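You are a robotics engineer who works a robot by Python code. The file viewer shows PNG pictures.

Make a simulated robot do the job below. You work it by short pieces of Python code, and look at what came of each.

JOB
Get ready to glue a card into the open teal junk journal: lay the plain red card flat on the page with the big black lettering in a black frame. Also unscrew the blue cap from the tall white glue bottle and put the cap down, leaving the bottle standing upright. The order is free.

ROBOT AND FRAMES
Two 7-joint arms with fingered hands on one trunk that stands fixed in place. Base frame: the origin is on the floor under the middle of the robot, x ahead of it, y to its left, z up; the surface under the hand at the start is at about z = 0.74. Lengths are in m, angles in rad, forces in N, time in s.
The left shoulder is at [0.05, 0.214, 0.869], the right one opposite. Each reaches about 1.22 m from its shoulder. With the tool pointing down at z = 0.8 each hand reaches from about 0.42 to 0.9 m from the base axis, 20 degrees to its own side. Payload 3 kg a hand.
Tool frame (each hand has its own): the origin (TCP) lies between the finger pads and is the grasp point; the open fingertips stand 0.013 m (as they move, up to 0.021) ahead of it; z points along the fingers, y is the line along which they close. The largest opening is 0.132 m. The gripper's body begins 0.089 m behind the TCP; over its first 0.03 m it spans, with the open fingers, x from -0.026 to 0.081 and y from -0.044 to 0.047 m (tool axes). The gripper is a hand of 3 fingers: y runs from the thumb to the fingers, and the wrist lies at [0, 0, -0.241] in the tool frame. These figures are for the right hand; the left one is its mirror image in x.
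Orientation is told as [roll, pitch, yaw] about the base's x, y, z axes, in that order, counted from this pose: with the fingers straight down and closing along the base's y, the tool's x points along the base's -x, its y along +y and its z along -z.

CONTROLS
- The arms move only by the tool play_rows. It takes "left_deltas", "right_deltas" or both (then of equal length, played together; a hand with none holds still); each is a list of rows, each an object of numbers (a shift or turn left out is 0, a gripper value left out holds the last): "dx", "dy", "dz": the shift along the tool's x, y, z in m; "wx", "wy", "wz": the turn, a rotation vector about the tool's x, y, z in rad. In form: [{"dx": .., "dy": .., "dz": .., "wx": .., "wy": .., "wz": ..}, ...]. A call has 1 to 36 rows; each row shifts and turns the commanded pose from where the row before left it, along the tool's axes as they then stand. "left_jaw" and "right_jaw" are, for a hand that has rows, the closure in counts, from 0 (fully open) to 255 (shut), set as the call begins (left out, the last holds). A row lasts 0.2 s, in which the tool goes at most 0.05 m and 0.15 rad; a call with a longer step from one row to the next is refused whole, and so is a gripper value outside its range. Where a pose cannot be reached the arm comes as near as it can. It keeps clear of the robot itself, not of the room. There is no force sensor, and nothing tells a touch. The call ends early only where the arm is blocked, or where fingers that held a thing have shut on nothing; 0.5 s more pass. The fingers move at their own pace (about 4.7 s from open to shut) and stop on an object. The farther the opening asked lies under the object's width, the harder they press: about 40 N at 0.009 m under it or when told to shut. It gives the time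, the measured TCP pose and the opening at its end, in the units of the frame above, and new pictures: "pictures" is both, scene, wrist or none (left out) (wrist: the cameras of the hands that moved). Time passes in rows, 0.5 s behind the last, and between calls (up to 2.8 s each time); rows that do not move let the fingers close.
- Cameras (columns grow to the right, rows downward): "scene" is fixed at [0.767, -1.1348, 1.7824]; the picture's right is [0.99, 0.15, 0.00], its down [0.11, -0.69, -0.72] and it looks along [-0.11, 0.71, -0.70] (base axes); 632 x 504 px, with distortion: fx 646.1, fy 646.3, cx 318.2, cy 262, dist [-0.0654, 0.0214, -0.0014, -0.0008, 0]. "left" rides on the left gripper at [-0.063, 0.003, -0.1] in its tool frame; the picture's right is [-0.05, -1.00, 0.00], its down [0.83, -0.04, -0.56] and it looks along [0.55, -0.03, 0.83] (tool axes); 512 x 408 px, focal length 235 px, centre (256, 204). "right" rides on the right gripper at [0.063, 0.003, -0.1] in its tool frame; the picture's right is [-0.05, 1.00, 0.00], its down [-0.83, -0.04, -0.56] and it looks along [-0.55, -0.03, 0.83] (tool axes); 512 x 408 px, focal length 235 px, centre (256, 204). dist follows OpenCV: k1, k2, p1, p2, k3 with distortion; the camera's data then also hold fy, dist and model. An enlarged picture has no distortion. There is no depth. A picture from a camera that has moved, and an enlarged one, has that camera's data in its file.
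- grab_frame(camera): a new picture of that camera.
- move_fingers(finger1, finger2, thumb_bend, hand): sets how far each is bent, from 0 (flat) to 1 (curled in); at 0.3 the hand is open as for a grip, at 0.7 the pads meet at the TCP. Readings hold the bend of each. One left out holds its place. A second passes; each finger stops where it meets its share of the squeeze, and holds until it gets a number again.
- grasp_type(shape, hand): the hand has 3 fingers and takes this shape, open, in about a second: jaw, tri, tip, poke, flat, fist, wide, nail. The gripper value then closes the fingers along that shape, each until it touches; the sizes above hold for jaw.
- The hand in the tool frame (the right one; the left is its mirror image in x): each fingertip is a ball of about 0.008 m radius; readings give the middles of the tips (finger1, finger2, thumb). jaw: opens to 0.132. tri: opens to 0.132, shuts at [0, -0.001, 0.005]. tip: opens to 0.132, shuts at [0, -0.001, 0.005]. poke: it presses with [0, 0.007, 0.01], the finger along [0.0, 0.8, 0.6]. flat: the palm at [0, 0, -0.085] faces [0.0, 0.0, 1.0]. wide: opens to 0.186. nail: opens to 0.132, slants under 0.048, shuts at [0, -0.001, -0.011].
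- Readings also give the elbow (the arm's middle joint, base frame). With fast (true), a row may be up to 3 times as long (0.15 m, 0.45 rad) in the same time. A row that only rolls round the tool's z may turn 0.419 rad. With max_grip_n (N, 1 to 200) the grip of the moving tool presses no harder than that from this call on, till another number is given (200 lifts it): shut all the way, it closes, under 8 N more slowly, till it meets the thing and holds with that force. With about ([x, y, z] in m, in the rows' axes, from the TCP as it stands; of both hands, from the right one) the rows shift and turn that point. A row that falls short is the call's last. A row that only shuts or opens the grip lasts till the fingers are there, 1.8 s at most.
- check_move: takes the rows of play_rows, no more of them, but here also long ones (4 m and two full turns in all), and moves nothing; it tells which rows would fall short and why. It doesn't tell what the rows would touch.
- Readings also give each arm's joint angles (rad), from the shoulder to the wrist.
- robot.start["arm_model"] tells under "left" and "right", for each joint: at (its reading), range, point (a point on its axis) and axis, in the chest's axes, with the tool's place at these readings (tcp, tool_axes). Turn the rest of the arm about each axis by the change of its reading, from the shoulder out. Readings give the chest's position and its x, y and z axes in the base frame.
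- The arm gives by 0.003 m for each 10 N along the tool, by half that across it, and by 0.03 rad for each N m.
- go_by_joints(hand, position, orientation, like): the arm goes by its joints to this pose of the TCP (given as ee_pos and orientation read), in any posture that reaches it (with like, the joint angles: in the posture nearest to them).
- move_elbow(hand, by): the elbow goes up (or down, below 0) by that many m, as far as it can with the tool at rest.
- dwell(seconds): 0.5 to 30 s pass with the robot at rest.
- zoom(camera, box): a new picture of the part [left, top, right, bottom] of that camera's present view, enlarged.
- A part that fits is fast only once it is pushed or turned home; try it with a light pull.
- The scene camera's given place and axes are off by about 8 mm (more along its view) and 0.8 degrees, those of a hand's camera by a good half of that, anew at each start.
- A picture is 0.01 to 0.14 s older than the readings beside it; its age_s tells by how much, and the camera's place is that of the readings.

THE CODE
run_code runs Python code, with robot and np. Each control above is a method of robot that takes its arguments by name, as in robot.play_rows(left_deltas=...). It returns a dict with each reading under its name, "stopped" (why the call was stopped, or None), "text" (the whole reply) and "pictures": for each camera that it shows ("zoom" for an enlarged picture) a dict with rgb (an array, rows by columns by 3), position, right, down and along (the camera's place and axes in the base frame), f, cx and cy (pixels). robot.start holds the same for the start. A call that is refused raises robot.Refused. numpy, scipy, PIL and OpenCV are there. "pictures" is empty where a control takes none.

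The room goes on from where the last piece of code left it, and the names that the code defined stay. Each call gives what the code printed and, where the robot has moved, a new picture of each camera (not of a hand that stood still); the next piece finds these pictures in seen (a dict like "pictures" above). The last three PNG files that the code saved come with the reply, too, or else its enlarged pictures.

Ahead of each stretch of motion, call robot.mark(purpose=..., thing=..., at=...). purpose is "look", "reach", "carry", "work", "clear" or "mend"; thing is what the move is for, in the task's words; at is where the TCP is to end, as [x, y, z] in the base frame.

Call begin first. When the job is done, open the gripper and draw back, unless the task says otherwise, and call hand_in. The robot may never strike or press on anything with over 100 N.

Request:
begin()

```text
The code runs in /workdir/runs/start0.
time_s: 0.0
left_ee_pos: [0.6279, 0.0434, 1.0728]
left_orientation: [0.002, 0.001, -0.239]
left_gripper_width: 0.1319
left_shape: jaw
left_bend: [0.3, 0.3, 0.3]
left_fingertips: [[-0.0113, 0.0735, 0.0053], [0.0129, 0.0745, 0.0051], [-0.0004, -0.0746, 0.0036]]
left_joint angles: [-0.304, 0.188, 0.01, 0.236, -0.017, 0.546, 1.623]
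left_elbow: [0.3913, 0.1148, 1.4063]
right_ee_pos: [0.5384, -0.3296, 1.1388]
right_orientation: [0.0, 0.0, -0.238]
right_gripper_width: 0.1319
right_shape: jaw
right_bend: [0.3, 0.3, 0.3]
right_fingertips: [[0.0119, 0.0742, 0.0049], [-0.0121, 0.0739, 0.0047], [0.0002, -0.0747, 0.0044]]
right_joint angles: [0.258, 0.093, -0.017, 0.298, 0.033, 0.557, -1.58]
right_elbow: [0.2952, -0.2691, 1.464]
chest position: [0.0012, 0.0004, 0.953]
chest axes: [[1.0, 0.0, 0.0], [0.0, 1.0, 0.0], [0.0, 0.0, 1.0]]
at 0 s; pictures: scene, right, left
```

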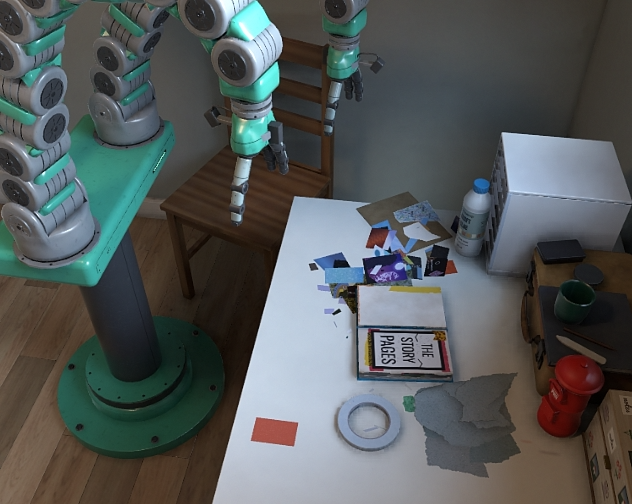

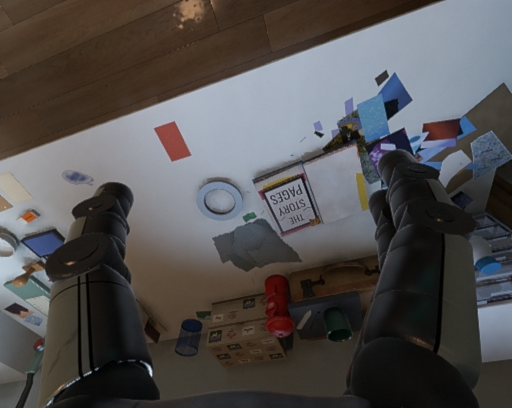

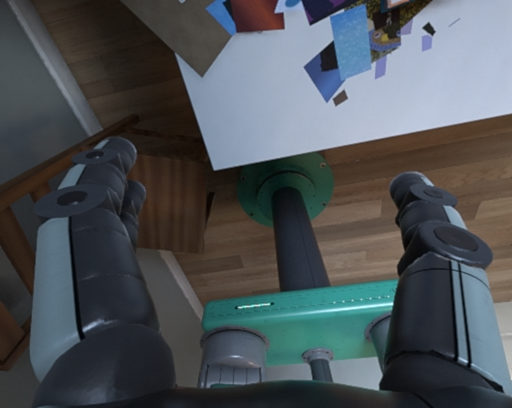

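```python
print(robot.start.keys())
print(robot.start['arm_model'])
for k,v in robot.start['pictures'].items():
    print(k,{a:b for a,b in v.items() if a!='rgb'})
z1=robot.zoom(camera='scene',box=[200,380,350,500])
z2=robot.zoom(camera='scene',box=[330,265,480,395])
z3=robot.zoom(camera='scene',box=[410,160,550,275])
for z in (z1,z2,z3): print({a:b for a,b in z['pictures']['zoom'].items() if a!='rgb'}, z['pictures']['zoom']['rgb'].shape)
```

```text
dict_keys(['stopped', 'text', 'time_s', 'left_ee_pos', 'left_orientation', 'left_gripper_width', 'left_shape', 'left_bend', 'left_fingertips', 'left_joint angles', 'left_elbow', 'right_ee_pos', 'right_orientation', 'right_gripper_width', 'right_shape', 'right_bend', 'right_fingertips', 'right_joint angles', 'right_elbow', 'chest position', 'chest axes', 'pictures', 'arm_model'])
{'left': {'at': [-0.30351, 0.18867, 0.01082, 0.23475, -0.01815, 0.54542, 1.62316], 'range': [[-2.46091, 2.46091], [-0.41888, 0.64577], [-0.62832, 0.62832], [-0.29671, 0.64577], [-2.86234, 2.86234], [-0.68068, 0.68068], [-3.00197, 3.00197]], 'point': [[0.05, 0.2137, -0.085], [0.0902, 0.2012, 0.1448], [0.168, 0.1777, 0.2727], [0.3916, 0.1138, 0.4505], [0.464, 0.0922, 0.4555], [0.6286, 0.0429, 0.36], [0.6286, 0.0429, 0.3]], 'axis': [[0.0, 0.0, 1.0], [0.8966, 2.8629, 0.0], [-1.6111, 0.5046, 1.0723], [1.151, 3.8301, -0.0729], [-0.956, 0.286, -0.0657], [0.86, 2.8741, -0.0002], [-0.0001, 0.0001, 1.0]], 'slides': [False, False, False, False, False, False, False], 'tcp': [0.6286, 0.0429, 0.1187], 'tool_axes': [[-0.9717, 0.2362, -0.0001], [0.2362, 0.9717, -0.0001], [0.0001, -0.0001, -1.0]]}, 'right': {'at': [0.25848, 0.09233, -0.01676, 0.29845, 0.03246, 0.55676, -1.579], 'range': [[-2.46091, 2.46091], [-0.41888, 0.64577], [-0.62832, 0.62832], [-0.29671, 0.64577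], [-2.86234, 2.86234], [-0.68068, 0.68068], [-3.00197, 3.00197]], 'point': [[0.05, -0.2138, -0.085], [0.0702, -0.2191, 0.1499], [0.1106, -0.2285, 0.2956], [0.2964, -0.2686, 0.5099], [0.3695, -0.287, 0.5174], [0.5375, -0.3292, 0.4262], [0.5375, -0.3292, 0.3662]], 'axis': [[0.0, 0.0, -1.0], [0.7669, 2.9003, 0.0], [1.8597, -0.4917, -0.5474], [0.9864, 3.8743, -0.1292], [0.9651, -0.2424, 0.0994], [0.7308, 2.9096, -0.0002], [0.0002, -0.0001, -1.0]], 'slides': [False, False, False, False, False, False, False], 'tcp': [0.5375, -0.3292, 0.1848], 'tool_axes': [[-0.9718, 0.2356, -0.0002], [0.2356, 0.9718, -0.0001], [0.0002, -0.0001, -1.0]]}}
scene {'position': array([ 0.767 , -1.1348,  1.7824]), 'right': array([0.9881, 0.1535, 0.    ]), 'down': array([ 0.1068, -0.6875, -0.7183]), 'along': array([-0.1103,  0.7098, -0.6957]), 'f': 646.1, 'cx': 318.2, 'cy': 262.0, 'fy': 646.3, 'dist': array([-0.0654,  0.0214, -0.0014, -0.0008,  0.    ]), 'model': 'radial', 'age_s': 0.033}
right {'position': array([ 0.4762, -0.3112,  1.2403]), 'right': array([ 2.858e-01,  9.583e-01, -5.000e-04]), 'down': array([ 0.7969, -0.2373,  0.5555]), 'along': array([ 0.5323, -0.1592, -0.8314]), 'f': 235.0, 'cx': 256.0, 'cy': 204.0, 'age_s': 0.054}
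left {'position': array([0.6917, 0.0312, 1.1727]), 'right': array([-0.1864, -0.9825, -0.    ]), 'down': array([-0.8174,  0.155 ,  0.5547]), 'along': array([-0.545 ,  0.1034, -0.8321]), 'f': 235.0, 'cx': 256.0, 'cy': 204.0, 'age_s': 0.048}
{'position': array([ 0.767 , -1.1348,  1.7824]), 'right': array([0.9881, 0.1535, 0.    ]), 'down': array([ 0.1068, -0.6875, -0.7183]), 'along': array([-0.1103,  0.7098, -0.6957]), 'f': 2659.8, 'cx': 495.6, 'cy': -487.3, 'age_s': 0.033} (504, 632, 3)
{'position': array([ 0.767 , -1.1348,  1.7824]), 'right': array([0.9881, 0.1535, 0.    ]), 'down': array([ 0.1068, -0.6875, -0.7183]), 'along': array([-0.1103,  0.7098, -0.6957]), 'f': 2484.4, 'cx': -20.4, 'cy': -11.5, 'age_s': 0.033} (504, 632, 3)
{'position': array([ 0.767 , -1.1348,  1.7824]), 'right': array([0.9881, 0.1535, 0.    ]), 'down': array([ 0.1068, -0.6875, -0.7183]), 'along': array([-0.1103,  0.7098, -0.6957]), 'f': 2807.6, 'cx': -392.9, 'cy': 446.7, 'age_s': 0.033} (504, 632, 3)
at 0 s; pictures: 002_zoom.png, 003_zoom.png, 004_zoom.png
```

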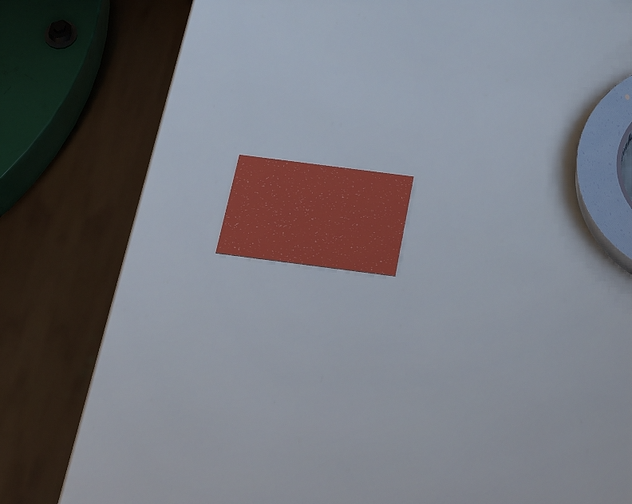

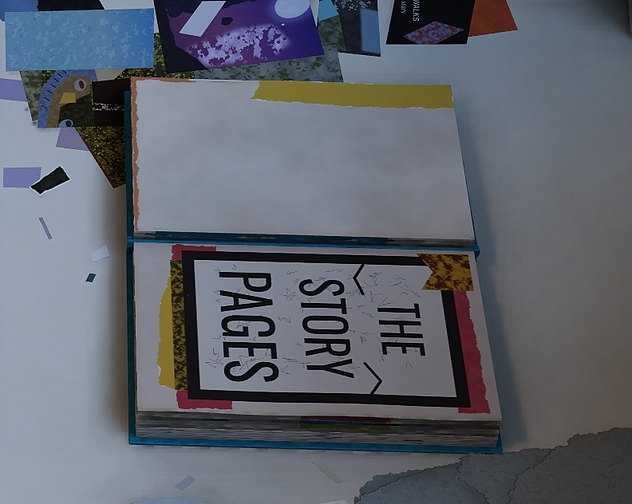

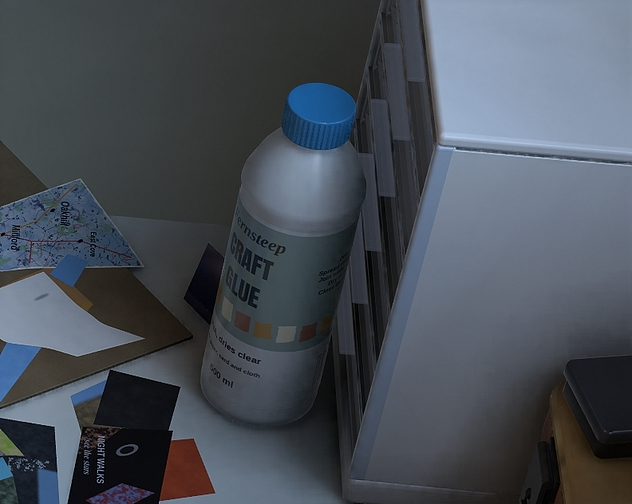

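```python
import cv2
from PIL import Image
from scipy.spatial.transform import Rotation as Rot
np.set_printoptions(precision=4,suppress=True,linewidth=160)
def ray(p,u,v):
    if 'dist' in p:
        K=np.array([[p['f'],0,p['cx']],[0,p.get('fy',p['f']),p['cy']],[0,0,1]])
        x,y=cv2.undistortPoints(np.array([[[u,v]]],float),K,np.array(p['dist']))[0,0]
    else:
        x=(u-p['cx'])/p['f']; y=(v-p['cy'])/p['f']
    d=x*np.array(p['right'])+y*np.array(p['down'])+np.array(p['along'])
    return np.array(p['position']),d/np.linalg.norm(d)
def onz(p,u,v,z):
    o,d=ray(p,u,v); return o+d*(z-o[2])/d[2]
def proj(p,P):
    q=np.array(P)-np.array(p['position'])
    x,y,z=q@p['right'],q@p['down'],q@p['along']
    if 'dist' in p:
        K=np.array([[p['f'],0,p['cx']],[0,p.get('fy',p['f']),p['cy']],[0,0,1]])
        return cv2.projectPoints(np.array([[x,y,z]]),np.zeros(3),np.zeros(3),K,np.array(p['dist']))[0][0,0]
    return np.array([p['cx']+p['f']*x/z,p['cy']+p['f']*y/z])
def tri(*obs):
    A=np.zeros((3,3));b=np.zeros(3);rs=[]
    for p,u,v in obs:
        o,d=ray(p,u,v);M=np.eye(3)-np.outer(d,d);A+=M;b+=M@o;rs.append((o,M))
    X=np.linalg.solve(A,b)
    return X,[round(float(np.linalg.norm(M@(X-o))),4) for o,M in rs]
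def zoom(cam,box):
    return robot.zoom(camera=cam,box=[int(b) for b in box])['pictures']['zoom']
Z1,Z2,Z3=[z['pictures']['zoom'] for z in (z1,z2,z3)]
S0=robot.start['pictures']
R1=zoom('right',[130,105,220,177])
R2=zoom('right',[245,135,385,246])
R3=zoom('right',[412,200,512,310])
```

```text
at 0 s; pictures: 005_zoom.png, 006_zoom.png, 007_zoom.png
```

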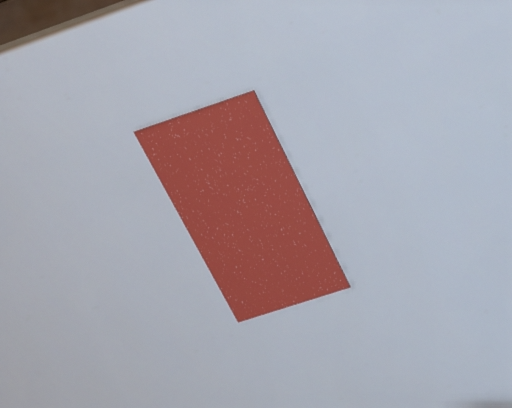

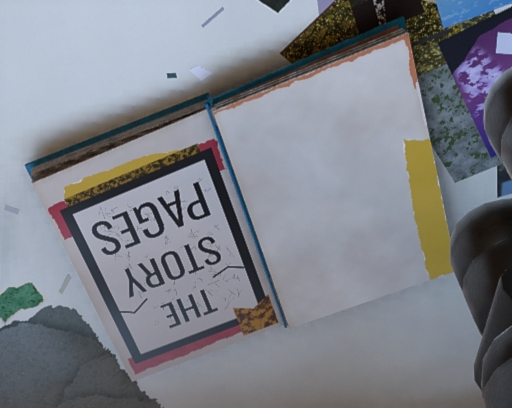

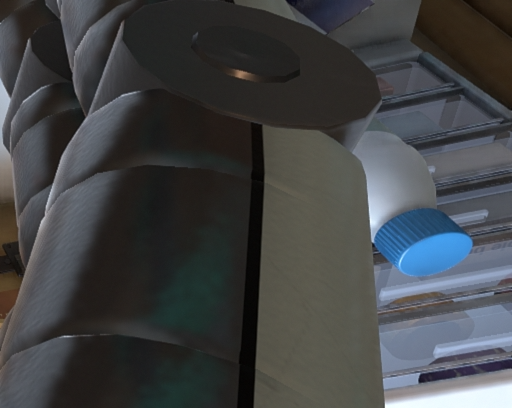

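```python
print('card')
for a,b in [((239.5,155),(254.5,91)),((413.5,176.5),(350.5,287.5)),((396,276),(238.5,322)),((216,253),(134,131.5))]:
    print(tri((Z1,*a),(R1,*b)), onz(Z1,*a,0.74), onz(R1,*b,0.74))
print('frame')
for a,b in [((183,251),(213,147)),((187,399),(61,210)),((471,408),(137,364))]:
    print(tri((Z2,*a),(R2,*b)))
print('page')
for a,b in [((135,409),(33,182)),((131,77),(408,32)),((128,444),(25,164)),((478,250),(285,326))]:
    print(tri((Z2,*a),(R2,*b)))
print('cap',tri((Z3,322,103),(R3,436,254)))
print('edge')
for a in [(194,0),(59,503)]: print(onz(Z1,*a,0.74))
for a in [(294,197),(213,503)]: print(onz(S0['scene'],*a,0.74))
for a in [(0,160),(445,0)]: print(onz(S0['right'],*a,0.74))
for a in [(214,169),(511,113),(176,56)]: print(onz(S0['left'],*a,0.74))
```

```text
card
(array([ 0.5511, -0.5057,  0.7476]), [0.0021, 0.0021]) [ 0.5515 -0.5004  0.74  ] [ 0.5503 -0.5093  0.74  ]
(array([ 0.6299, -0.5048,  0.7473]), [0.0024, 0.0024]) [ 0.631  -0.4992  0.74  ] [ 0.6299 -0.5085  0.74  ]
(array([ 0.6307, -0.554 ,  0.7468]), [0.0025, 0.0025]) [ 0.6322 -0.5491  0.74  ] [ 0.6304 -0.5582  0.74  ]
(array([ 0.5517, -0.5549,  0.7472]), [0.0022, 0.0022]) [ 0.5523 -0.5502  0.74  ] [ 0.5507 -0.5592  0.74  ]
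frame
(array([ 0.741 , -0.2761,  0.7597]), [0.0027, 0.0027])
(array([ 0.7526, -0.3782,  0.7683]), [0.0023, 0.0023])
(array([ 0.8938, -0.3611,  0.7671]), [0.002, 0.002])
page
(array([ 0.7274, -0.3893,  0.7695]), [0.0025, 0.0025])
(array([ 0.6994, -0.1559,  0.7624]), [0.0033, 0.0033])
(array([ 0.7254, -0.3942,  0.7465]), [0.0025, 0.0025])
(array([ 0.8966, -0.2519,  0.7597]), [0.0029, 0.0029])
cap (array([0.9451, 0.0226, 0.9353]), [0.0022, 0.0022])
edge
[ 0.5115 -0.4211  0.74  ]
[ 0.5151 -0.6709  0.74  ]
[0.5027 0.158  0.74  ]
[ 0.5162 -0.6765  0.74  ]
[ 0.5146 -0.9313  0.74  ]
[0.503  0.0001 0.74  ]
[0.5072 0.1523 0.74  ]
[ 0.5137 -0.3915  0.74  ]
[0.7039 0.1558 0.74  ]
at 0 s; pictures: none, as the robot has not moved
```

```python
H1=zoom('scene',[170,90,340,235])
H2=zoom('scene',[280,30,420,142])
D1=zoom('scene',[430,115,632,290])
```

```text
at 0 s; pictures: 008_zoom.png, 009_zoom.png, 010_zoom.png
```

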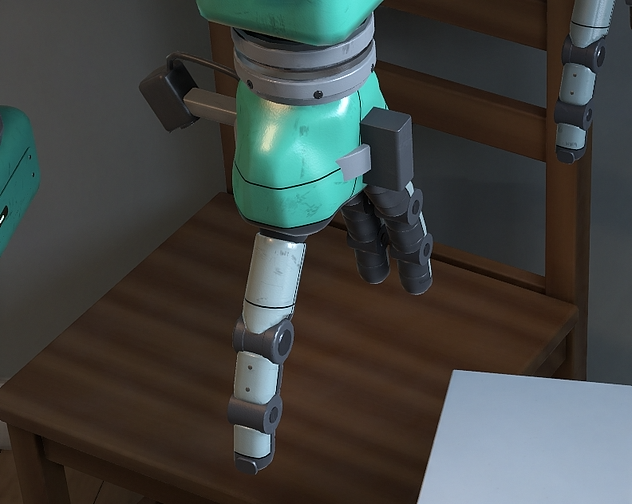

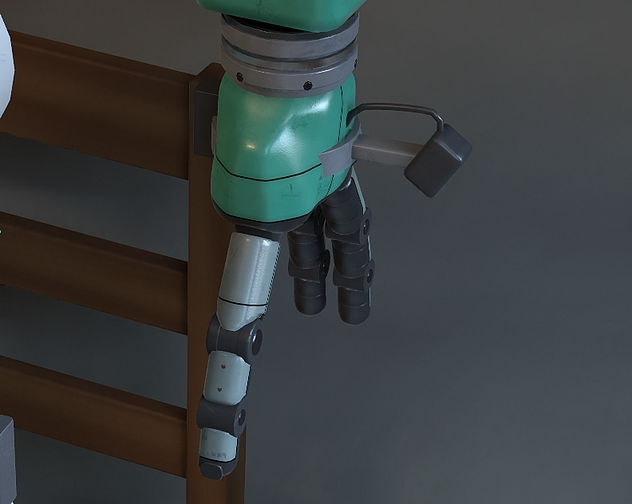

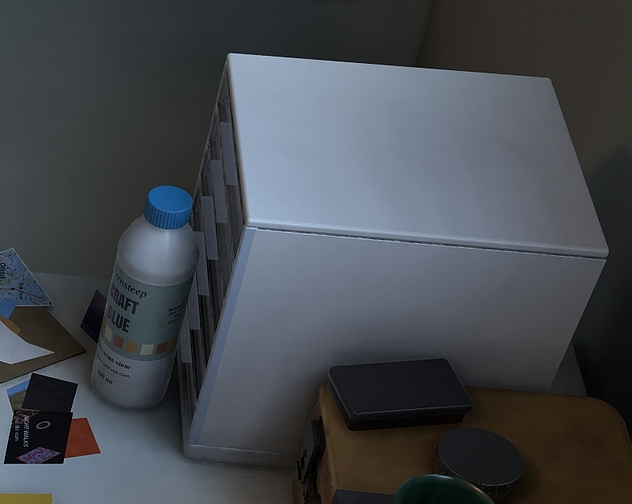

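```python
B=np.diag([-1.,1,-1])
def Rof(o): return Rot.from_euler('xyz',o).as_matrix()@B
def oof(R): return Rot.from_matrix(R@B.T).as_euler('xyz')
st=robot.start
print(Rof(st['right_orientation']).T)
for h,Z in (('right',H1),('left',H2)):
    R=Rof(st[h+'_orientation']);p=np.array(st[h+'_ee_pos'])
    for t in st[h+'_fingertips']:
        print(h,proj(Z,p+R@np.array(t)))
c=onz(D1,186,459,0.745);print('drawer bottom',c)
for z in (0.95,0.97,0.99,1.0,1.02,1.04): print(z,onz(D1,246,222,z),onz(D1,228,54,z),onz(D1,608,252,z))
print('bottle base')
for u,v in ((201,380),(316,395),(255,428)): print(onz(Z3,u,v,0.745))
print('cap',onz(Z3,288,100,0.935),onz(Z3,357,106,0.935))
for z in (0.745,0.8,0.85,0.88,0.9,0.918,0.935): print(z,proj(Z3,[0.9451,0.0226,z]))
S=S0['scene']
for n,(u,v,z) in dict(tape=(369,421,0.76),suit1=(521,318,0.745),suit2=(538,393,0.745),red=(558,425,0.745),trunkA=(175,124,0.869),trunkB=(95,278,0.869),trunkA2=(175,124,0.8),trunkB2=(95,278,0.8)).items(): print(n,onz(S,u,v,z))
```

```text
[[-0.9718  0.2358  0.    ]
 [ 0.2358  0.9718  0.    ]
 [ 0.      0.     -1.    ]]
right [363.4716 266.7456]
right [407.408  277.7743]
right [242.745  453.0447]
left [341.515  306.1768]
left [295.7622 295.0877]
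left [206.6377 453.3499]
drawer bottom [ 0.9889 -0.0582  0.745 ]
0.95 [ 0.997  -0.0138  0.95  ] [0.995  0.2134 0.95  ] [ 1.2537 -0.0095  0.95  ]
0.97 [ 0.9914 -0.0407  0.97  ] [0.9895 0.181  0.97  ] [ 1.242  -0.0365  0.97  ]
0.99 [ 0.9859 -0.0676  0.99  ] [0.984  0.1486 0.99  ] [ 1.2303 -0.0636  0.99  ]
1.0 [ 0.9831 -0.0811  1.    ] [0.9813 0.1324 1.    ] [ 1.2245 -0.0771  1.    ]
1.02 [ 0.9776 -0.1081  1.02  ] [0.9758 0.1    1.02  ] [ 1.2128 -0.1041  1.02  ]
1.04 [ 0.9721 -0.135   1.04  ] [0.9703 0.0676 1.04  ] [ 1.2011 -0.1312  1.04  ]
bottle base
[0.914  0.0248 0.745 ]
[0.9756 0.0223 0.745 ]
[ 0.9427 -0.009   0.745 ]
cap [0.9291 0.0266 0.935 ] [0.9629 0.0269 0.935 ]
0.745 [258.7708 388.6038]
0.8 [275.5584 312.4314]
0.85 [291.5885 239.6965]
0.88 [301.5809 194.3567]
0.9 [308.4062 163.3875]
0.918 [314.6647 134.9901]
0.935 [320.6789 107.701 ]
tape [ 0.7603 -0.4888  0.76  ]
suit1 [ 1.0564 -0.1799  0.745 ]
suit2 [ 1.0767 -0.37    0.745 ]
red [ 1.108  -0.4371  0.745 ]
trunkA [0.1713 0.2532 0.869 ]
trunkB [ 0.1894 -0.3169  0.869 ]
trunkA2 [0.1263 0.3581 0.8   ]
trunkB2 [ 0.1458 -0.2551  0.8   ]
at 0 s; pictures: none, as the robot has not moved
```

```python
from scipy.spatial.transform import Slerp
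last=dict(robot.start)
cmd={h:(np.array(last[h+'_ee_pos']),Rof(last[h+'_orientation'])) for h in ('left','right')}
def meas(h,r=None):
    r=r or last
    return np.array(r[h+'_ee_pos']),Rof(r[h+'_orientation'])
def rows_from(p0,R0,poses):
    rows=[]
    for p,R in poses:
        d=R0.T@(np.array(p)-p0); w=Rot.from_matrix(R0.T@R).as_rotvec()
        rows.append(dict(dx=float(d[0]),dy=float(d[1]),dz=float(d[2]),wx=float(w[0]),wy=float(w[1]),wz=float(w[2])))
        p0,R0=np.array(p),R
    return rows
def Rzy(z,y):
    z=np.array(z,float);z/=np.linalg.norm(z);y=np.array(y,float);y-=z*(y@z);y/=np.linalg.norm(y)
    return np.column_stack([np.cross(y,z),y,z])
def Rdown(yaw): return Rof([0,0,yaw])
def chk(h,poses):
    r=robot.check_move(**{h+'_deltas':rows_from(*cmd[h],poses)})
    return r
r=chk('right',[([0.945,0.023,0.93],Rdown(0))]);print(r)
for x in (0.91,0.87,0.84,0.8):
    print(x,chk('right',[([x,0.0,0.95],Rdown(0))])['text'])
    print(x,chk('left',[([x,0.02,0.95],Rdown(0))])['text'])
```

```text
{'stopped': None, 'text': 'right hand would fall short: row 1 (row 1: joint 6 at its end (1 is at the shoulder); short by 0.216 m and 0.105 rad; no clear posture reaches the last pose from here)\nright fingertips at the last pose, as now bent (base frame): [[0.932, 0.097, 0.925], [0.956, 0.097, 0.925], [0.944, -0.052, 0.926]]', 'right hand would fall short': 'row 1 (row 1: joint 6 at its end (1 is at the shoulder); short by 0.216 m and 0.105 rad; no clear posture reaches the last pose from here)', 'right fingertips at the last pose, as now bent (base frame)': [[0.932, 0.097, 0.925], [0.956, 0.097, 0.925], [0.944, -0.052, 0.926]], 'pictures': {}}
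0.91 right hand would fall short: row 1 (row 1: joint 6 at its end (1 is at the shoulder); short by 0.168 m and 0.087 rad; no clear posture reaches the last pose from here; it does with the tool turned by [0.367, -0.367, 0.0] rad about the base axes)
right fingertips at the last pose, as now bent (base frame): [[0.897, 0.074, 0.945], [0.921, 0.074, 0.945], [0.909, -0.075, 0.946]]
0.91 left hand would fall short: row 1 (row 1: joint 6 at its end (1 is at the shoulder); short by 0.146 m and 0.122 rad; no clear posture reaches the last pose from here; it does with the tool turned by [0.0, -0.524, 0.0] rad about the base axes)
left fingertips at the last pose, as now bent (base frame): [[0.923, 0.093, 0.945], [0.899, 0.093, 0.945], [0.911, -0.056, 0.946]]
0.87 right hand would fall short: row 1 (row 1: joint 6 at its end (1 is at the shoulder); short by 0.115 m and 0.052 rad; no clear posture reaches the last pose from here; it does with the tool turned by [0.0, -0.262, 0.0] rad about the base axes)
right fingertips at the last pose, as now bent (base frame): [[0.857, 0.074, 0.945], [0.881, 0.074, 0.945], [0.869, -0.075, 0.946]]
0.87 left hand would fall short: row 1 (row 1: joint 6 at its end (1 is at the shoulder); short by 0.1 m and 0.087 rad; no clear posture reaches the last pose from here; it does with the tool turned by [0.0, -0.262, 0.0] rad about the base axes)
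left fingertips at the last pose, as now bent (base frame): [[0.883, 0.093, 0.945], [0.859, 0.093, 0.945], [0.871, -0.056, 0.946]]
0.84 right hand would fall short: row 1 (row 1: joint 6 at its end (1 is at the shoulder); short by 0.07 m and 0.035 rad; no clear posture reaches the last pose from here; it does with the tool turned by [0.192, -0.192, 0.0] rad about the base axes)
right fingertips at the last pose, as now bent (base frame): [[0.827, 0.074, 0.945], [0.851, 0.074, 0.945], [0.839, -0.075, 0.946]]
0.84 left hand would fall short: row 1 (row 1: joint 6 at its end (1 is at the shoulder); short by 0.061 m and 0.07 rad; no clear posture reaches the last pose from here; it does with the tool turned by [0.192, -0.192, 0.0] rad about the base axes)
left fingertips at the last pose, as now bent (base frame): [[0.853, 0.093, 0.945], [0.829, 0.093, 0.945], [0.841, -0.056, 0.946]]
0.8 right hand would fall short: row 1 (row 1: joint 6 at its end (1 is at the shoulder); short by 0.01 m and 0.0 rad; no clear posture reaches the last pose from here; it does with the tool turned by [0.262, 0.0, 0.0] rad about the base axes)
right fingertips at the last pose, as now bent (base frame): [[0.787, 0.074, 0.945], [0.811, 0.074, 0.945], [0.799, -0.075, 0.946]]
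0.8 every row is in reach
left fingertips at the last pose, as now bent (base frame): [[0.813, 0.093, 0.945], [0.789, 0.093, 0.945], [0.801, -0.056, 0.946]]
at 0 s; pictures: scene
```

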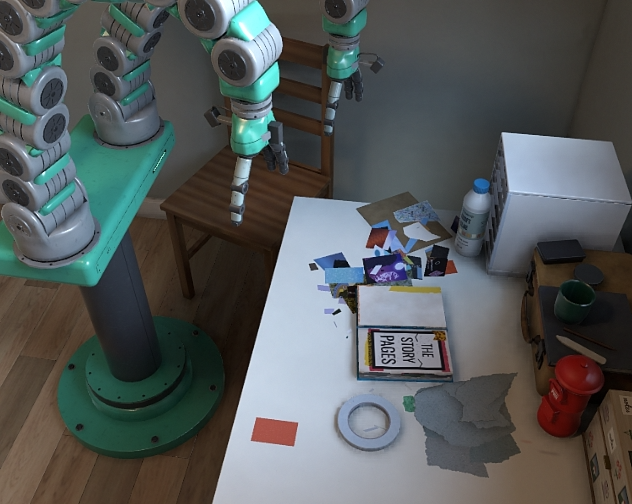

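```python
from scipy.optimize import least_squares
AM=robot.start['arm_model']
for h in cmd:
    cmd[h]=(np.array(AM[h]['tcp'])+[0,0,0.954],Rot.from_matrix(np.array(AM[h]['tool_axes']).T).as_matrix())
def rx(a): return Rot.from_rotvec([a,0,0]).as_matrix()
def ry(a): return Rot.from_rotvec([0,a,0]).as_matrix()
def rz(a): return Rot.from_rotvec([0,0,a]).as_matrix()
def fk0(h,q):
    s=1 if h=='left' else -1; l=0.0758
    p=np.array([0.05,s*0.2137,0.954]);R=rz(s*q[0]);pts=[p.copy()]
    for M,n in ((ry(q[1]),3),(rx(-s*q[2]),2),(ry(q[3]),4)):
        for i in range(n):
            R=R@M;p=p+l*R[:,2];pts.append(p)
    R=R@rz(-s*q[4]);p=p+0.0653*R[:,2];pts.append(p)
    for L in (l,l,0.2413):
        R=R@ry(q[5]);p=p+L*R[:,2];pts.append(p)
    R=R@rz(-s*q[6])
    return p,R,np.array(pts)
OFF={h:fk0(h,AM[h]['at'])[1].T@cmd[h][1] for h in cmd}
def fk(h,q):
    p,R,pts=fk0(h,q);return p,R@OFF[h],pts
for h in cmd: print(fk(h,AM[h]['at'])[0]-cmd[h][0],OFF[h].round(3).tolist())
def ik(h,p,R,q0):
    rg=np.array(AM[h]['range'])
    def f(q):
        a,b,_=fk(h,q);return np.r_[(a-p),0.3*Rot.from_matrix(b.T@R).as_rotvec(),0.001*(q-q0)*[1,3,2,4,1,3,1]]
    s=least_squares(f,np.clip(q0,rg[:,0]+1e-4,rg[:,1]-1e-4),bounds=(rg[:,0],rg[:,1]))
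    return s.x,np.linalg.norm(s.fun[:6])
# finger geometry from the hand camera
P=S0['right'];p,R=meas('right')
def totool(P,u,v,x,pose):
    o,d=ray(P,u,v);p,R=pose;o=R.T@(o-p);d=R.T@d;return o+d*(x-o[0])/d[0]
for n,(u,v,x) in dict(th_tip=(114,198,0),th_d=(97,207,0.0105),th_m=(88,254,0.0115),f_tip=(396,167,.012),f_d=(414,171,0.0225),f_m=(440,214,0.0235)).items(): print(n,totool(P,u,v,x,(p,R)))
def Rp(pitch,yaw=0): # fingers on top, pointing ahead and down by pitch
    return rz(yaw)@Rzy([np.cos(pitch),0,-np.sin(pitch)],[np.sin(pitch),0,np.cos(pitch)])
R45=Rp(np.radians(45))
tip=np.array([0,0.074,0.005])
poses=[(np.array([0.59,-0.53,0.80])-R45@tip,R45),(np.array([0.59,-0.53,0.752])-R45@tip,R45),(np.array([0.522,-0.53,0.752])-R45@tip,R45),(np.array([0.49,-0.53,0.745]),Rp(0)),(np.array([0.52,-0.5,0.85]),Rp(0.1)),(np.array([0.80,-0.32,0.82]),Rp(0.785,0.12)),(np.array([0.74,-0.02,0.97]),Rdown(-1.57))]
q=np.array(AM['right']['at'])
for p,R in poses:
    q,e=ik('right',p,R,q);print(p,q,round(e,4))
print(chk('right',poses)['text'])
def Rs(pitch,yaw=0): # left hand, side grasp, camera on top
    return rz(yaw)@Rzy([np.cos(pitch),0,-np.sin(pitch)],[0,1,0])
for pit in (0,0.3):
    poses=[(np.array([0.8,0.05,0.87]),Rs(pit,-0.15)),(np.array([0.945,0.023,0.83]),Rs(pit,-0.15)),(np.array([0.74,-0.02,0.86]),Rs(pit,-0.4))]
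    q=np.array(AM['left']['at'])
    for p,R in poses:
        q,e=ik('left',p,R,q);print(p,q,round(e,4))
    print(chk('left',poses)['text'])
```

```text
[ 0.0002 -0.0001  0.0002] [[-0.0, -1.0, -0.0], [1.0, -0.0, 0.0], [-0.0, -0.0, 1.0]]
[0.     0.0001 0.0004] [[0.0, -1.0, 0.0], [1.0, 0.0, 0.0], [-0.0, 0.0, 1.0]]
th_tip [ 0.     -0.0782  0.0075]
th_d [ 0.0105 -0.069  -0.0172]
th_m [ 0.0115 -0.0545 -0.0468]
f_tip [0.012  0.0696 0.0051]
f_d [ 0.0225  0.0612 -0.0202]
f_m [ 0.0235  0.0524 -0.0486]
[ 0.5341 -0.53    0.7512] [ 0.7667  0.2398  0.5637  0.5808 -0.1688 -0.0665 -1.5096] 0.0
[ 0.5341 -0.53    0.7032] [ 0.7201  0.2782  0.6283  0.5664 -0.3186 -0.0722 -1.4943] 0.0
[ 0.4661 -0.53    0.7032] [ 0.9886  0.2875  0.5726  0.6185 -0.3657 -0.0886 -1.5768] 0.0
[ 0.49  -0.53   0.745] [ 1.1314  0.4504  0.3562  0.5591 -1.7374 -0.4414 -0.4588] 0.0
[ 0.52 -0.5   0.85] [ 1.1611  0.3224  0.2574  0.6458 -1.4207 -0.4061 -0.495 ] 0.0028
[ 0.8  -0.32  0.82] [ 0.1197  0.2592  0.1754  0.4462 -0.8447 -0.0675  0.3085] 0.0
[ 0.74 -0.02  0.97] [-0.3569  0.3213  0.054   0.125  -0.062   0.5581  0.2609] 0.0
right hand would fall short: row 5, 6, 7 (row 5: joint 4 at its end (1 is at the shoulder); short by 0.015 m and 0.017 rad; another posture of the arm reaches the last pose)
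right fingertips at the last pose, as now bent (base frame): [[0.814, -0.008, 0.965], [0.814, -0.032, 0.965], [0.665, -0.02, 0.966]]
[0.8  0.05 0.87] [-0.1539  0.3243 -0.3533  0.5448  0.5735 -0.4889  1.9528] 0.0
[0.945 0.023 0.83 ] [ 0.0037  0.426  -0.2409  0.3591  0.3373 -0.3848  1.5707] 0.0
[ 0.74 -0.02  0.86] [-0.2499  0.3188 -0.239   0.5947  0.2451 -0.5821  1.8911] 0.0
every row is in reach
left fingertips at the last pose, as now bent (base frame): [[0.773, 0.046, 0.872], [0.773, 0.046, 0.848], [0.715, -0.091, 0.86]]
[0.8  0.05 0.87] [-0.2195  0.2623 -0.114   0.5432  0.1947 -0.3573  1.7016] 0.0
[0.945 0.023 0.83 ] [-0.1638  0.3764 -0.0776  0.3651  0.1936 -0.2403  1.5343] 0.0
[ 0.74 -0.02  0.86] [-0.2599  0.2514 -0.0651  0.5842 -0.0809 -0.4102  1.6737] 0.0
every row is in reach
left fingertips at the last pose, as now bent (base frame): [[0.776, 0.045, 0.87], [0.77, 0.048, 0.847], [0.714, -0.091, 0.859]]
at 0 s; pictures: scene
```

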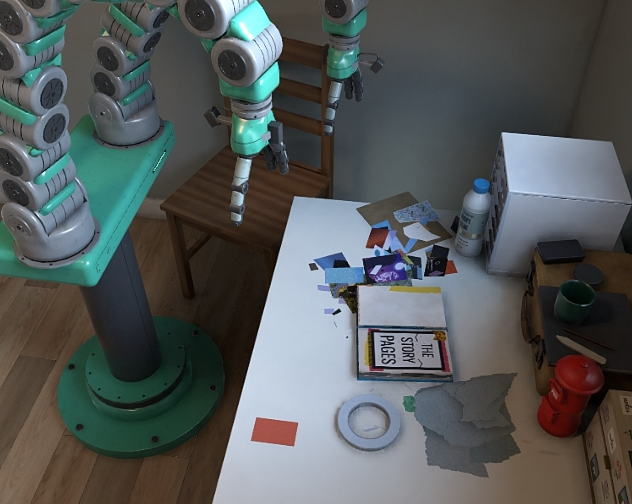

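```python
from scipy.interpolate import PchipInterpolator
from scipy.spatial.transform import RotationSpline
def path(h,wps,v=0.04,w=0.13,n=None,start=None,pt=(0,0,0),ease=(0.25,0.25)):
    """smooth path of TCP poses through waypoints; pt = tool point that is interpolated"""
    pt=np.array(pt,float)
    W=[start or cmd[h]]+[(np.array(p,float),R) for p,R in wps]
    P=np.array([p+R@pt for p,R in W]);Rs_=Rot.from_matrix([R for p,R in W])
    seg=[max(np.linalg.norm(P[i+1]-P[i])/v,np.linalg.norm(W[i+1][0]-W[i][0])/v,(Rs_[i].inv()*Rs_[i+1]).magnitude()/w,1e-3) for i in range(len(W)-1)]
    t=np.r_[0,np.cumsum(seg)];fp=PchipInterpolator(t,P);fr=Slerp(t,Rs_)
    a,b=ease;u=np.linspace(0,1,401);vel=np.minimum(1,np.minimum((u+0.02)/max(a,1e-6),(1.02-u)/max(b,1e-6)));s=np.r_[0,np.cumsum((vel[1:]+vel[:-1])/2)];s/=s[-1]
    N=n or max(2,int(np.ceil(t[-1]/vel.mean())))
    while True:
        tt=np.clip(np.interp(np.arange(1,N+1)/N,u,s)*t[-1],0,t[-1])
        out=[(p-R@pt,R) for p,R in zip(fp(tt),fr(tt).as_matrix())]
        rs=rows_from(*W[0],out)
        if all(np.linalg.norm([r['dx'],r['dy'],r['dz']])<0.0495 and np.linalg.norm([r['wx'],r['wy'],r['wz']])<0.149 for r in rs): return out
        if n: raise ValueError('too few rows')
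        N+=1
LOG=[]
def show(r,hs):
    print('t',r['time_s'],'stopped',r['stopped'])
    for h in hs:
        p,R=meas(h,r)
        print(h,'pos',p,'err',p-cmd[h][0],'fkerr',fk(h,r[h+'_joint angles'])[0]-cmd[h][0],'roterr',Rot.from_matrix(R@cmd[h][1].T).as_rotvec(),'w',r[h+'_gripper_width'],'bend',r[h+'_bend'])
        print('  q',r[h+'_joint angles'],'tips',r[h+'_fingertips'])
        print('  tips world',np.array([p+R@np.array(t) for t in r[h+'_fingertips']]).round(4).tolist())
def play(left=None,right=None,dry=False,**kw):
    global last
    a={};hs=[]
    for h,ps in (('left',left),('right',right)):
        if ps: a[h+'_deltas']=rows_from(*cmd[h],ps);hs.append(h)
    if dry:
        print(len(left or right),'rows:',robot.check_move(**a)['text']);return
    r=robot.play_rows(**a,**kw)
    for h,ps in (('left',left),('right',right)):
        if ps: cmd[h]=ps[-1]
    last=r;LOG.append(r);show(r,hs)
    if r['stopped'] or 'short' in r['text']: print(r['text'])
    return r
def tipat(P,R,t=tip): return (np.array(P)-R@t,R)
p1=path('right',[tipat([0.575,-0.52,0.88],Rp(np.radians(52),0.15)),tipat([0.588,-0.531,0.78],R45)])
play(right=p1,dry=True)
q=np.array(AM['right']['at'])
for p,R in p1:
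    q,e=ik('right',p,R,q);print(p,p+R@[0,-0.075,0.004],q,round(e,4))
```

```text
17 rows: every row is in reach
right fingertips at the last pose, as now bent (base frame): [[0.588, -0.519, 0.78], [0.588, -0.543, 0.78], [0.482, -0.531, 0.675]]
[ 0.5362 -0.3357  1.1347] [ 0.5171 -0.4082  1.1299] [ 0.2719  0.0902 -0.0121  0.3052  0.0344  0.5476 -1.5745] 0.0
[ 0.5336 -0.3498  1.1255] [ 0.5112 -0.4211  1.1188] [ 0.3013  0.0862 -0.0018  0.3185  0.0389  0.5288 -1.5645] 0.0
[ 0.53   -0.3706  1.1106] [ 0.5028 -0.44    1.101 ] [ 0.3469  0.0817  0.0139  0.338   0.0467  0.5    -1.55  ] 0.0
[ 0.5258 -0.3971  1.0891] [ 0.4926 -0.463   1.0755] [ 0.4083  0.0785  0.035   0.3623  0.0592  0.4613 -1.5324] 0.0
[ 0.5222 -0.4241  1.0638] [ 0.4829 -0.4854  1.0456] [ 0.4744  0.0785  0.0582  0.3873  0.0762  0.4183 -1.5157] 0.0
[ 0.5194 -0.4484  1.037 ] [ 0.4748 -0.5043  1.014 ] [ 0.537   0.0818  0.0815  0.411   0.0971  0.3747 -1.5029] 0.0
[ 0.5174 -0.4699  1.0087] [ 0.4684 -0.5197  0.9811] [ 0.5946  0.088   0.1056  0.4338  0.1221  0.3301 -1.4949] 0.0
[ 0.516  -0.4884  0.9793] [ 0.4634 -0.5313  0.9471] [ 0.6461  0.0966  0.1319  0.4561  0.1511  0.2843 -1.4934] 0.0
[ 0.5151 -0.5036  0.9487] [ 0.46   -0.5393  0.9121] [ 0.6906  0.1076  0.1624  0.478   0.1831  0.2369 -1.5005] 0.0
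[ 0.5146 -0.5155  0.9171] [ 0.458  -0.5435  0.8764] [ 0.7274  0.1209  0.2004  0.4998  0.2156  0.1874 -1.5182] 0.0
[ 0.5144 -0.5238  0.8848] [ 0.4573 -0.5438  0.8402] [ 0.7566  0.1365  0.2502  0.5215  0.2431  0.1355 -1.5482] 0.0
[ 0.5143 -0.5284  0.8518] [ 0.4578 -0.5402  0.8037] [ 0.7794  0.155   0.3171  0.5431  0.2544  0.0808 -1.5889] 0.0
[ 0.5156 -0.5298  0.8174] [ 0.4606 -0.5364  0.7666] [ 0.7923  0.178   0.3994  0.562   0.218   0.0258 -1.6485] 0.0
[ 0.5211 -0.5305  0.7832] [ 0.468  -0.5344  0.7303] [ 0.7864  0.2063  0.4852  0.5722  0.142  -0.0193 -1.7052] 0.0
[ 0.5267 -0.5309  0.7566] [ 0.4751 -0.5327  0.7022] [ 0.7712  0.2305  0.5559  0.5756  0.0656 -0.0473 -1.742 ] 0.0
[ 0.5305 -0.531   0.7392] [ 0.4798 -0.5316  0.6838] [ 0.7559  0.2469  0.6048  0.5757  0.0078 -0.0618 -1.7632] 0.0
[ 0.5321 -0.531   0.7312] [ 0.4819 -0.531   0.6753] [ 0.7473  0.2545  0.6281  0.5752 -0.0205 -0.0673 -1.7723] 0.0
at 0 s; pictures: scene
```

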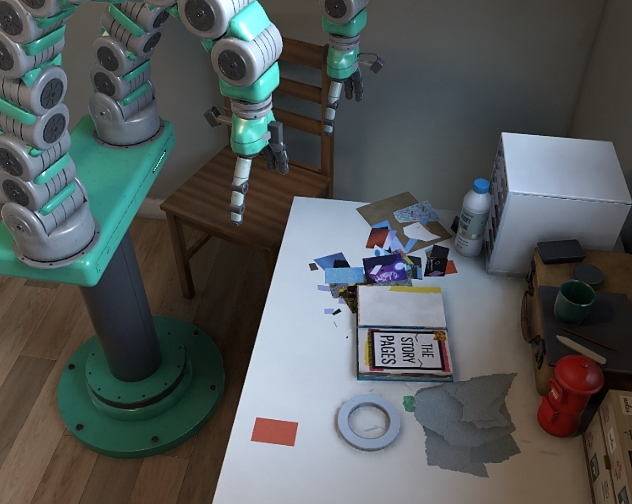

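```python
p1=path('right',[tipat([0.575,-0.52,0.88],Rp(np.radians(52),0.15)),tipat([0.587,-0.531,0.79],R45)])
robot.mark(purpose='reach',thing='plain red card',at=p1[-1][0].tolist())
r=play(right=p1)
```

```text
t 3.9 stopped None
right pos [ 0.5298 -0.5308  0.7413] err [-0.0013  0.0002  0.0001] fkerr [0.0005 0.0008 0.0003] roterr [-0.001   0.0004 -0.0042] w 0.1319 bend [0.3, 0.3, 0.3]
  q [0.77, 0.248, 0.572, 0.581, -0.211, -0.07, -1.494] tips [[0.0119, 0.0742, 0.0049], [-0.0121, 0.0739, 0.0047], [0.0002, -0.0747, 0.0044]]
  tips world [[0.5858, -0.5191, 0.7903], [0.5853, -0.5431, 0.7902], [0.4801, -0.5304, 0.6854]]
at 4 s; pictures: scene, right
```

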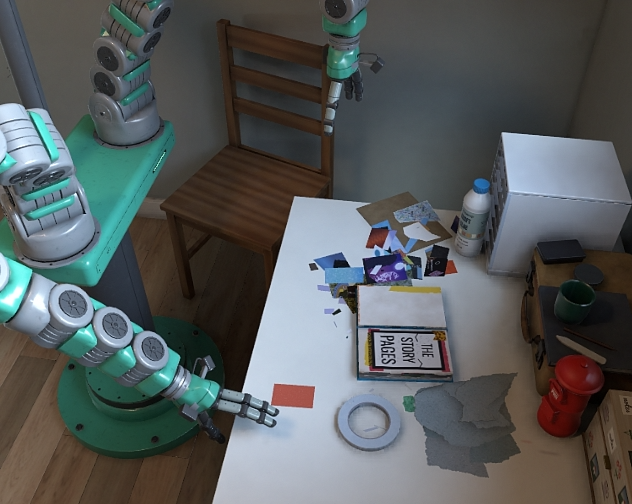

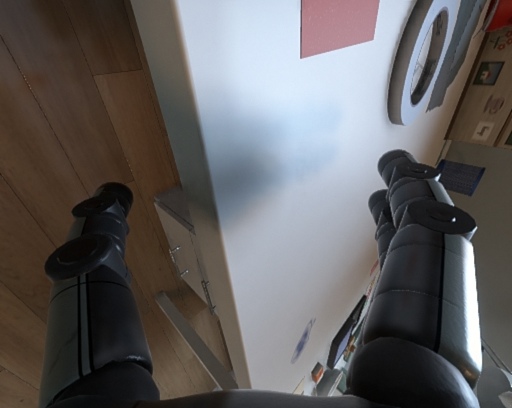

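```python
S1=dict(seen)
Z4=zoom('scene',[210,350,360,470])
R4=zoom('right',[270,0,420,120])
d=np.abs(S1['scene']['rgb'].astype(int)-S0['scene']['rgb'].astype(int)).sum(2)
Image.fromarray(Z4['rgb']).save('a.png');Image.fromarray(R4['rgb']).save('b.png')
Image.fromarray(np.clip(d*2,0,255).astype('uint8')).save('diff.png')
```

```text
at 4 s; pictures: a.png, b.png, diff.png
```

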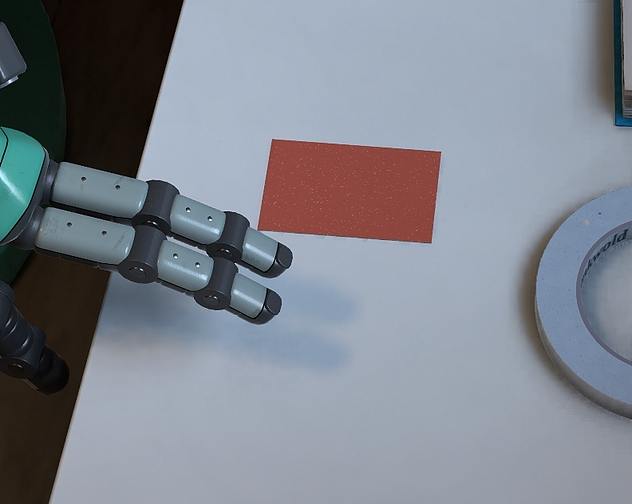

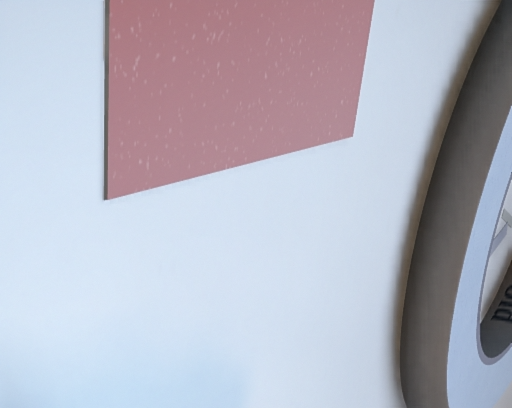

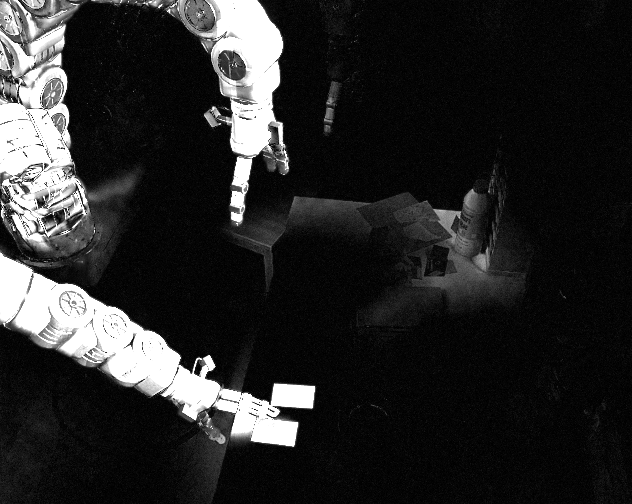

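```python
# bundle adjustment: camera corrections in camera axes (shift, turn)
COR={'scene':np.zeros(6),'right':np.zeros(6),'left':np.zeros(6)}
def corr(P,cam,c=None,extra=None):
    c=COR[cam] if c is None else c
    if extra is not None: c=c+extra
    M=np.column_stack([P['right'],P['down'],P['along']]);M2=M@Rot.from_rotvec(c[3:]).as_matrix()
    Q={k:v for k,v in P.items()};Q['position']=np.array(P['position'])+M@c[:3];Q['right'],Q['down'],Q['along']=M2.T
    return Q
def tipsw(h,r,pose=None):
    p,R=pose or meas(h,r);return [p+R@np.array(t) for t in r[h+'_fingertips']]
KN=[] # known points: (picture,cam,viewid,uv,X,sigma)
for X,uv in zip(tipsw('right',robot.start),[(372,267),(416,278),(252,456)]): KN.append((H1,'scene',None,uv,X,3))
for X,uv in zip(tipsw('left',robot.start),[(354,309),(309,299),(218,461)]): KN.append((H2,'scene',None,uv,X,3))
for X,uv in zip(tipsw('right',last,cmd['right']),[(275,259),(264,305),(51,375)]): KN.append((Z4,'scene',None,uv,X,2.5))
PT={} # name: (on table?, [(picture,cam,viewid,uv)])
for i,(a,b) in enumerate([((239.5,155),(254.5,91)),((413.5,176.5),(350.5,287.5)),((396,276),(238.5,322)),((216,253),(134,131.5))]):
    PT['old%d'%i]=(True,[(Z1,'scene',None,a),(R1,'right','r0',b)])
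PT['n3']=(True,[(Z4,'scene',None,(258,231)),(R4,'right','r1',(108,199))])
PT['n2']=(True,[(Z4,'scene',None,(431.5,243)),(R4,'right','r1',(354,136.5))])
for i,(a,b) in enumerate([((187,399),(61,210)),((471,408),(137,364)),((135,409),(33,182)),((131,77),(408,32))]):
    PT['j%d'%i]=(False,[(Z2,'scene',None,a),(R2,'right','r0',b)])
def BA():
    names=list(PT);views=sorted({o[2] for n in names for o in PT[n][1] if o[2]}|{k[2] for k in KN if k[2]})
    X0=[tri(*[(o[0],*o[3]) for o in PT[n][1]])[0] for n in names]
    cams=list(COR)
    def un(x):
        c={k:x[6*i:6*i+6] for i,k in enumerate(cams)};e={v:x[18+6*i:24+6*i] for i,v in enumerate(views)};e[None]=None
        return c,e,x[18+6*len(views)],x[19+6*len(views):].reshape(-1,3)
    def f(x):
        c,e,zt,X=un(x);r=[]
        for k in cams: r+=list(c[k]/(np.r_[.006,.006,.01,.01,.01,.01] if k=='scene' else np.r_[[.003]*3,[.006]*3]))
        for v in views: r+=list(e[v]/np.r_[[.0008]*3,[.002]*3])
        for P,k,v,uv,Xk,s in KN: r+=list((proj(corr(P,k,c[k],e[v]),Xk)-uv)/s)
        for n,Xi in zip(names,X):
            if PT[n][0]: r.append((Xi[2]-zt)/0.0002)
            for P,k,v,uv in PT[n][1]: r+=list((proj(corr(P,k,c[k],e[v]),Xi)-uv)/1.2)
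        return np.array(r)
    s=least_squares(f,np.r_[np.zeros(18+6*len(views)),0.745,np.ravel(X0)],x_scale=0.01)
    c,e,zt,X=un(s.x);COR.update(c)
    cov=np.linalg.inv(s.jac.T@s.jac);i=18+6*len(views)
    print('cost',s.cost,'n',len(s.fun),'zt',zt,'+-',np.sqrt(cov[i,i]));print(c);print({k:v for k,v in e.items() if k})
    for n,Xi in zip(names,X): print(n,Xi)
    return zt,dict(zip(names,X)),e
zt,XX,EE=BA()
C=np.array([onz(corr(Z4,'scene'),u,v,zt) for u,v in [(272.5,139),(441,152),(431.5,243),(258,231)]]);print(C,C.mean(0))
print('edge',[onz(corr(Z4,'scene'),u,v,zt) for u,v in [(185,0),(50,503)]])
print('edge',[onz(corr(S1['right'],'right'),u,v,zt) for u,v in [(176,0),(218,215),(250,385)]])
R5=zoom('right',[360,130,450,230]);R6=zoom('right',[70,165,160,237]);R7=zoom('right',[120,0,260,112])
```

```text
cost 10.191532235429978 n 94 zt 0.7410534888839516 +- 0.001470168889891472
{'scene': array([ 0.0012,  0.0005, -0.0087,  0.0001, -0.005 , -0.0003]), 'right': array([ 0.0006,  0.0023, -0.0015,  0.0073,  0.0033,  0.0031]), 'left': array([-0., -0., -0.,  0.,  0., -0.])}
{'r0': array([ 0.0001, -0.0003, -0.0003,  0.0011,  0.0003,  0.0003]), 'r1': array([-0.0001,  0.0004,  0.0002, -0.0003,  0.0001,  0.    ])}
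old0 [ 0.5473 -0.5051  0.7411]
old1 [ 0.6269 -0.504   0.7411]
old2 [ 0.6277 -0.5537  0.741 ]
old3 [ 0.5479 -0.5549  0.741 ]
n3 [ 0.5687 -0.4745  0.741 ]
n2 [ 0.648  -0.4691  0.741 ]
j0 [ 0.7502 -0.3763  0.7643]
j1 [ 0.8922 -0.3589  0.7631]
j2 [ 0.725  -0.3874  0.7654]
j3 [ 0.6961 -0.1531  0.7609]
[[ 0.5647 -0.4243  0.7411]
 [ 0.6443 -0.4192  0.7411]
 [ 0.648  -0.4689  0.7411]
 [ 0.5685 -0.4749  0.7411]] [ 0.6064 -0.4468  0.7411]
edge [array([ 0.5051, -0.3501,  0.7411]), array([ 0.5099, -0.6198,  0.7411])]
edge [array([ 0.5076, -0.4562,  0.7411]), array([ 0.5087, -0.532 ,  0.7411]), array([ 0.5104, -0.7288,  0.7411])]
at 4 s; pictures: 031_zoom.png, 032_zoom.png, 033_zoom.png
```

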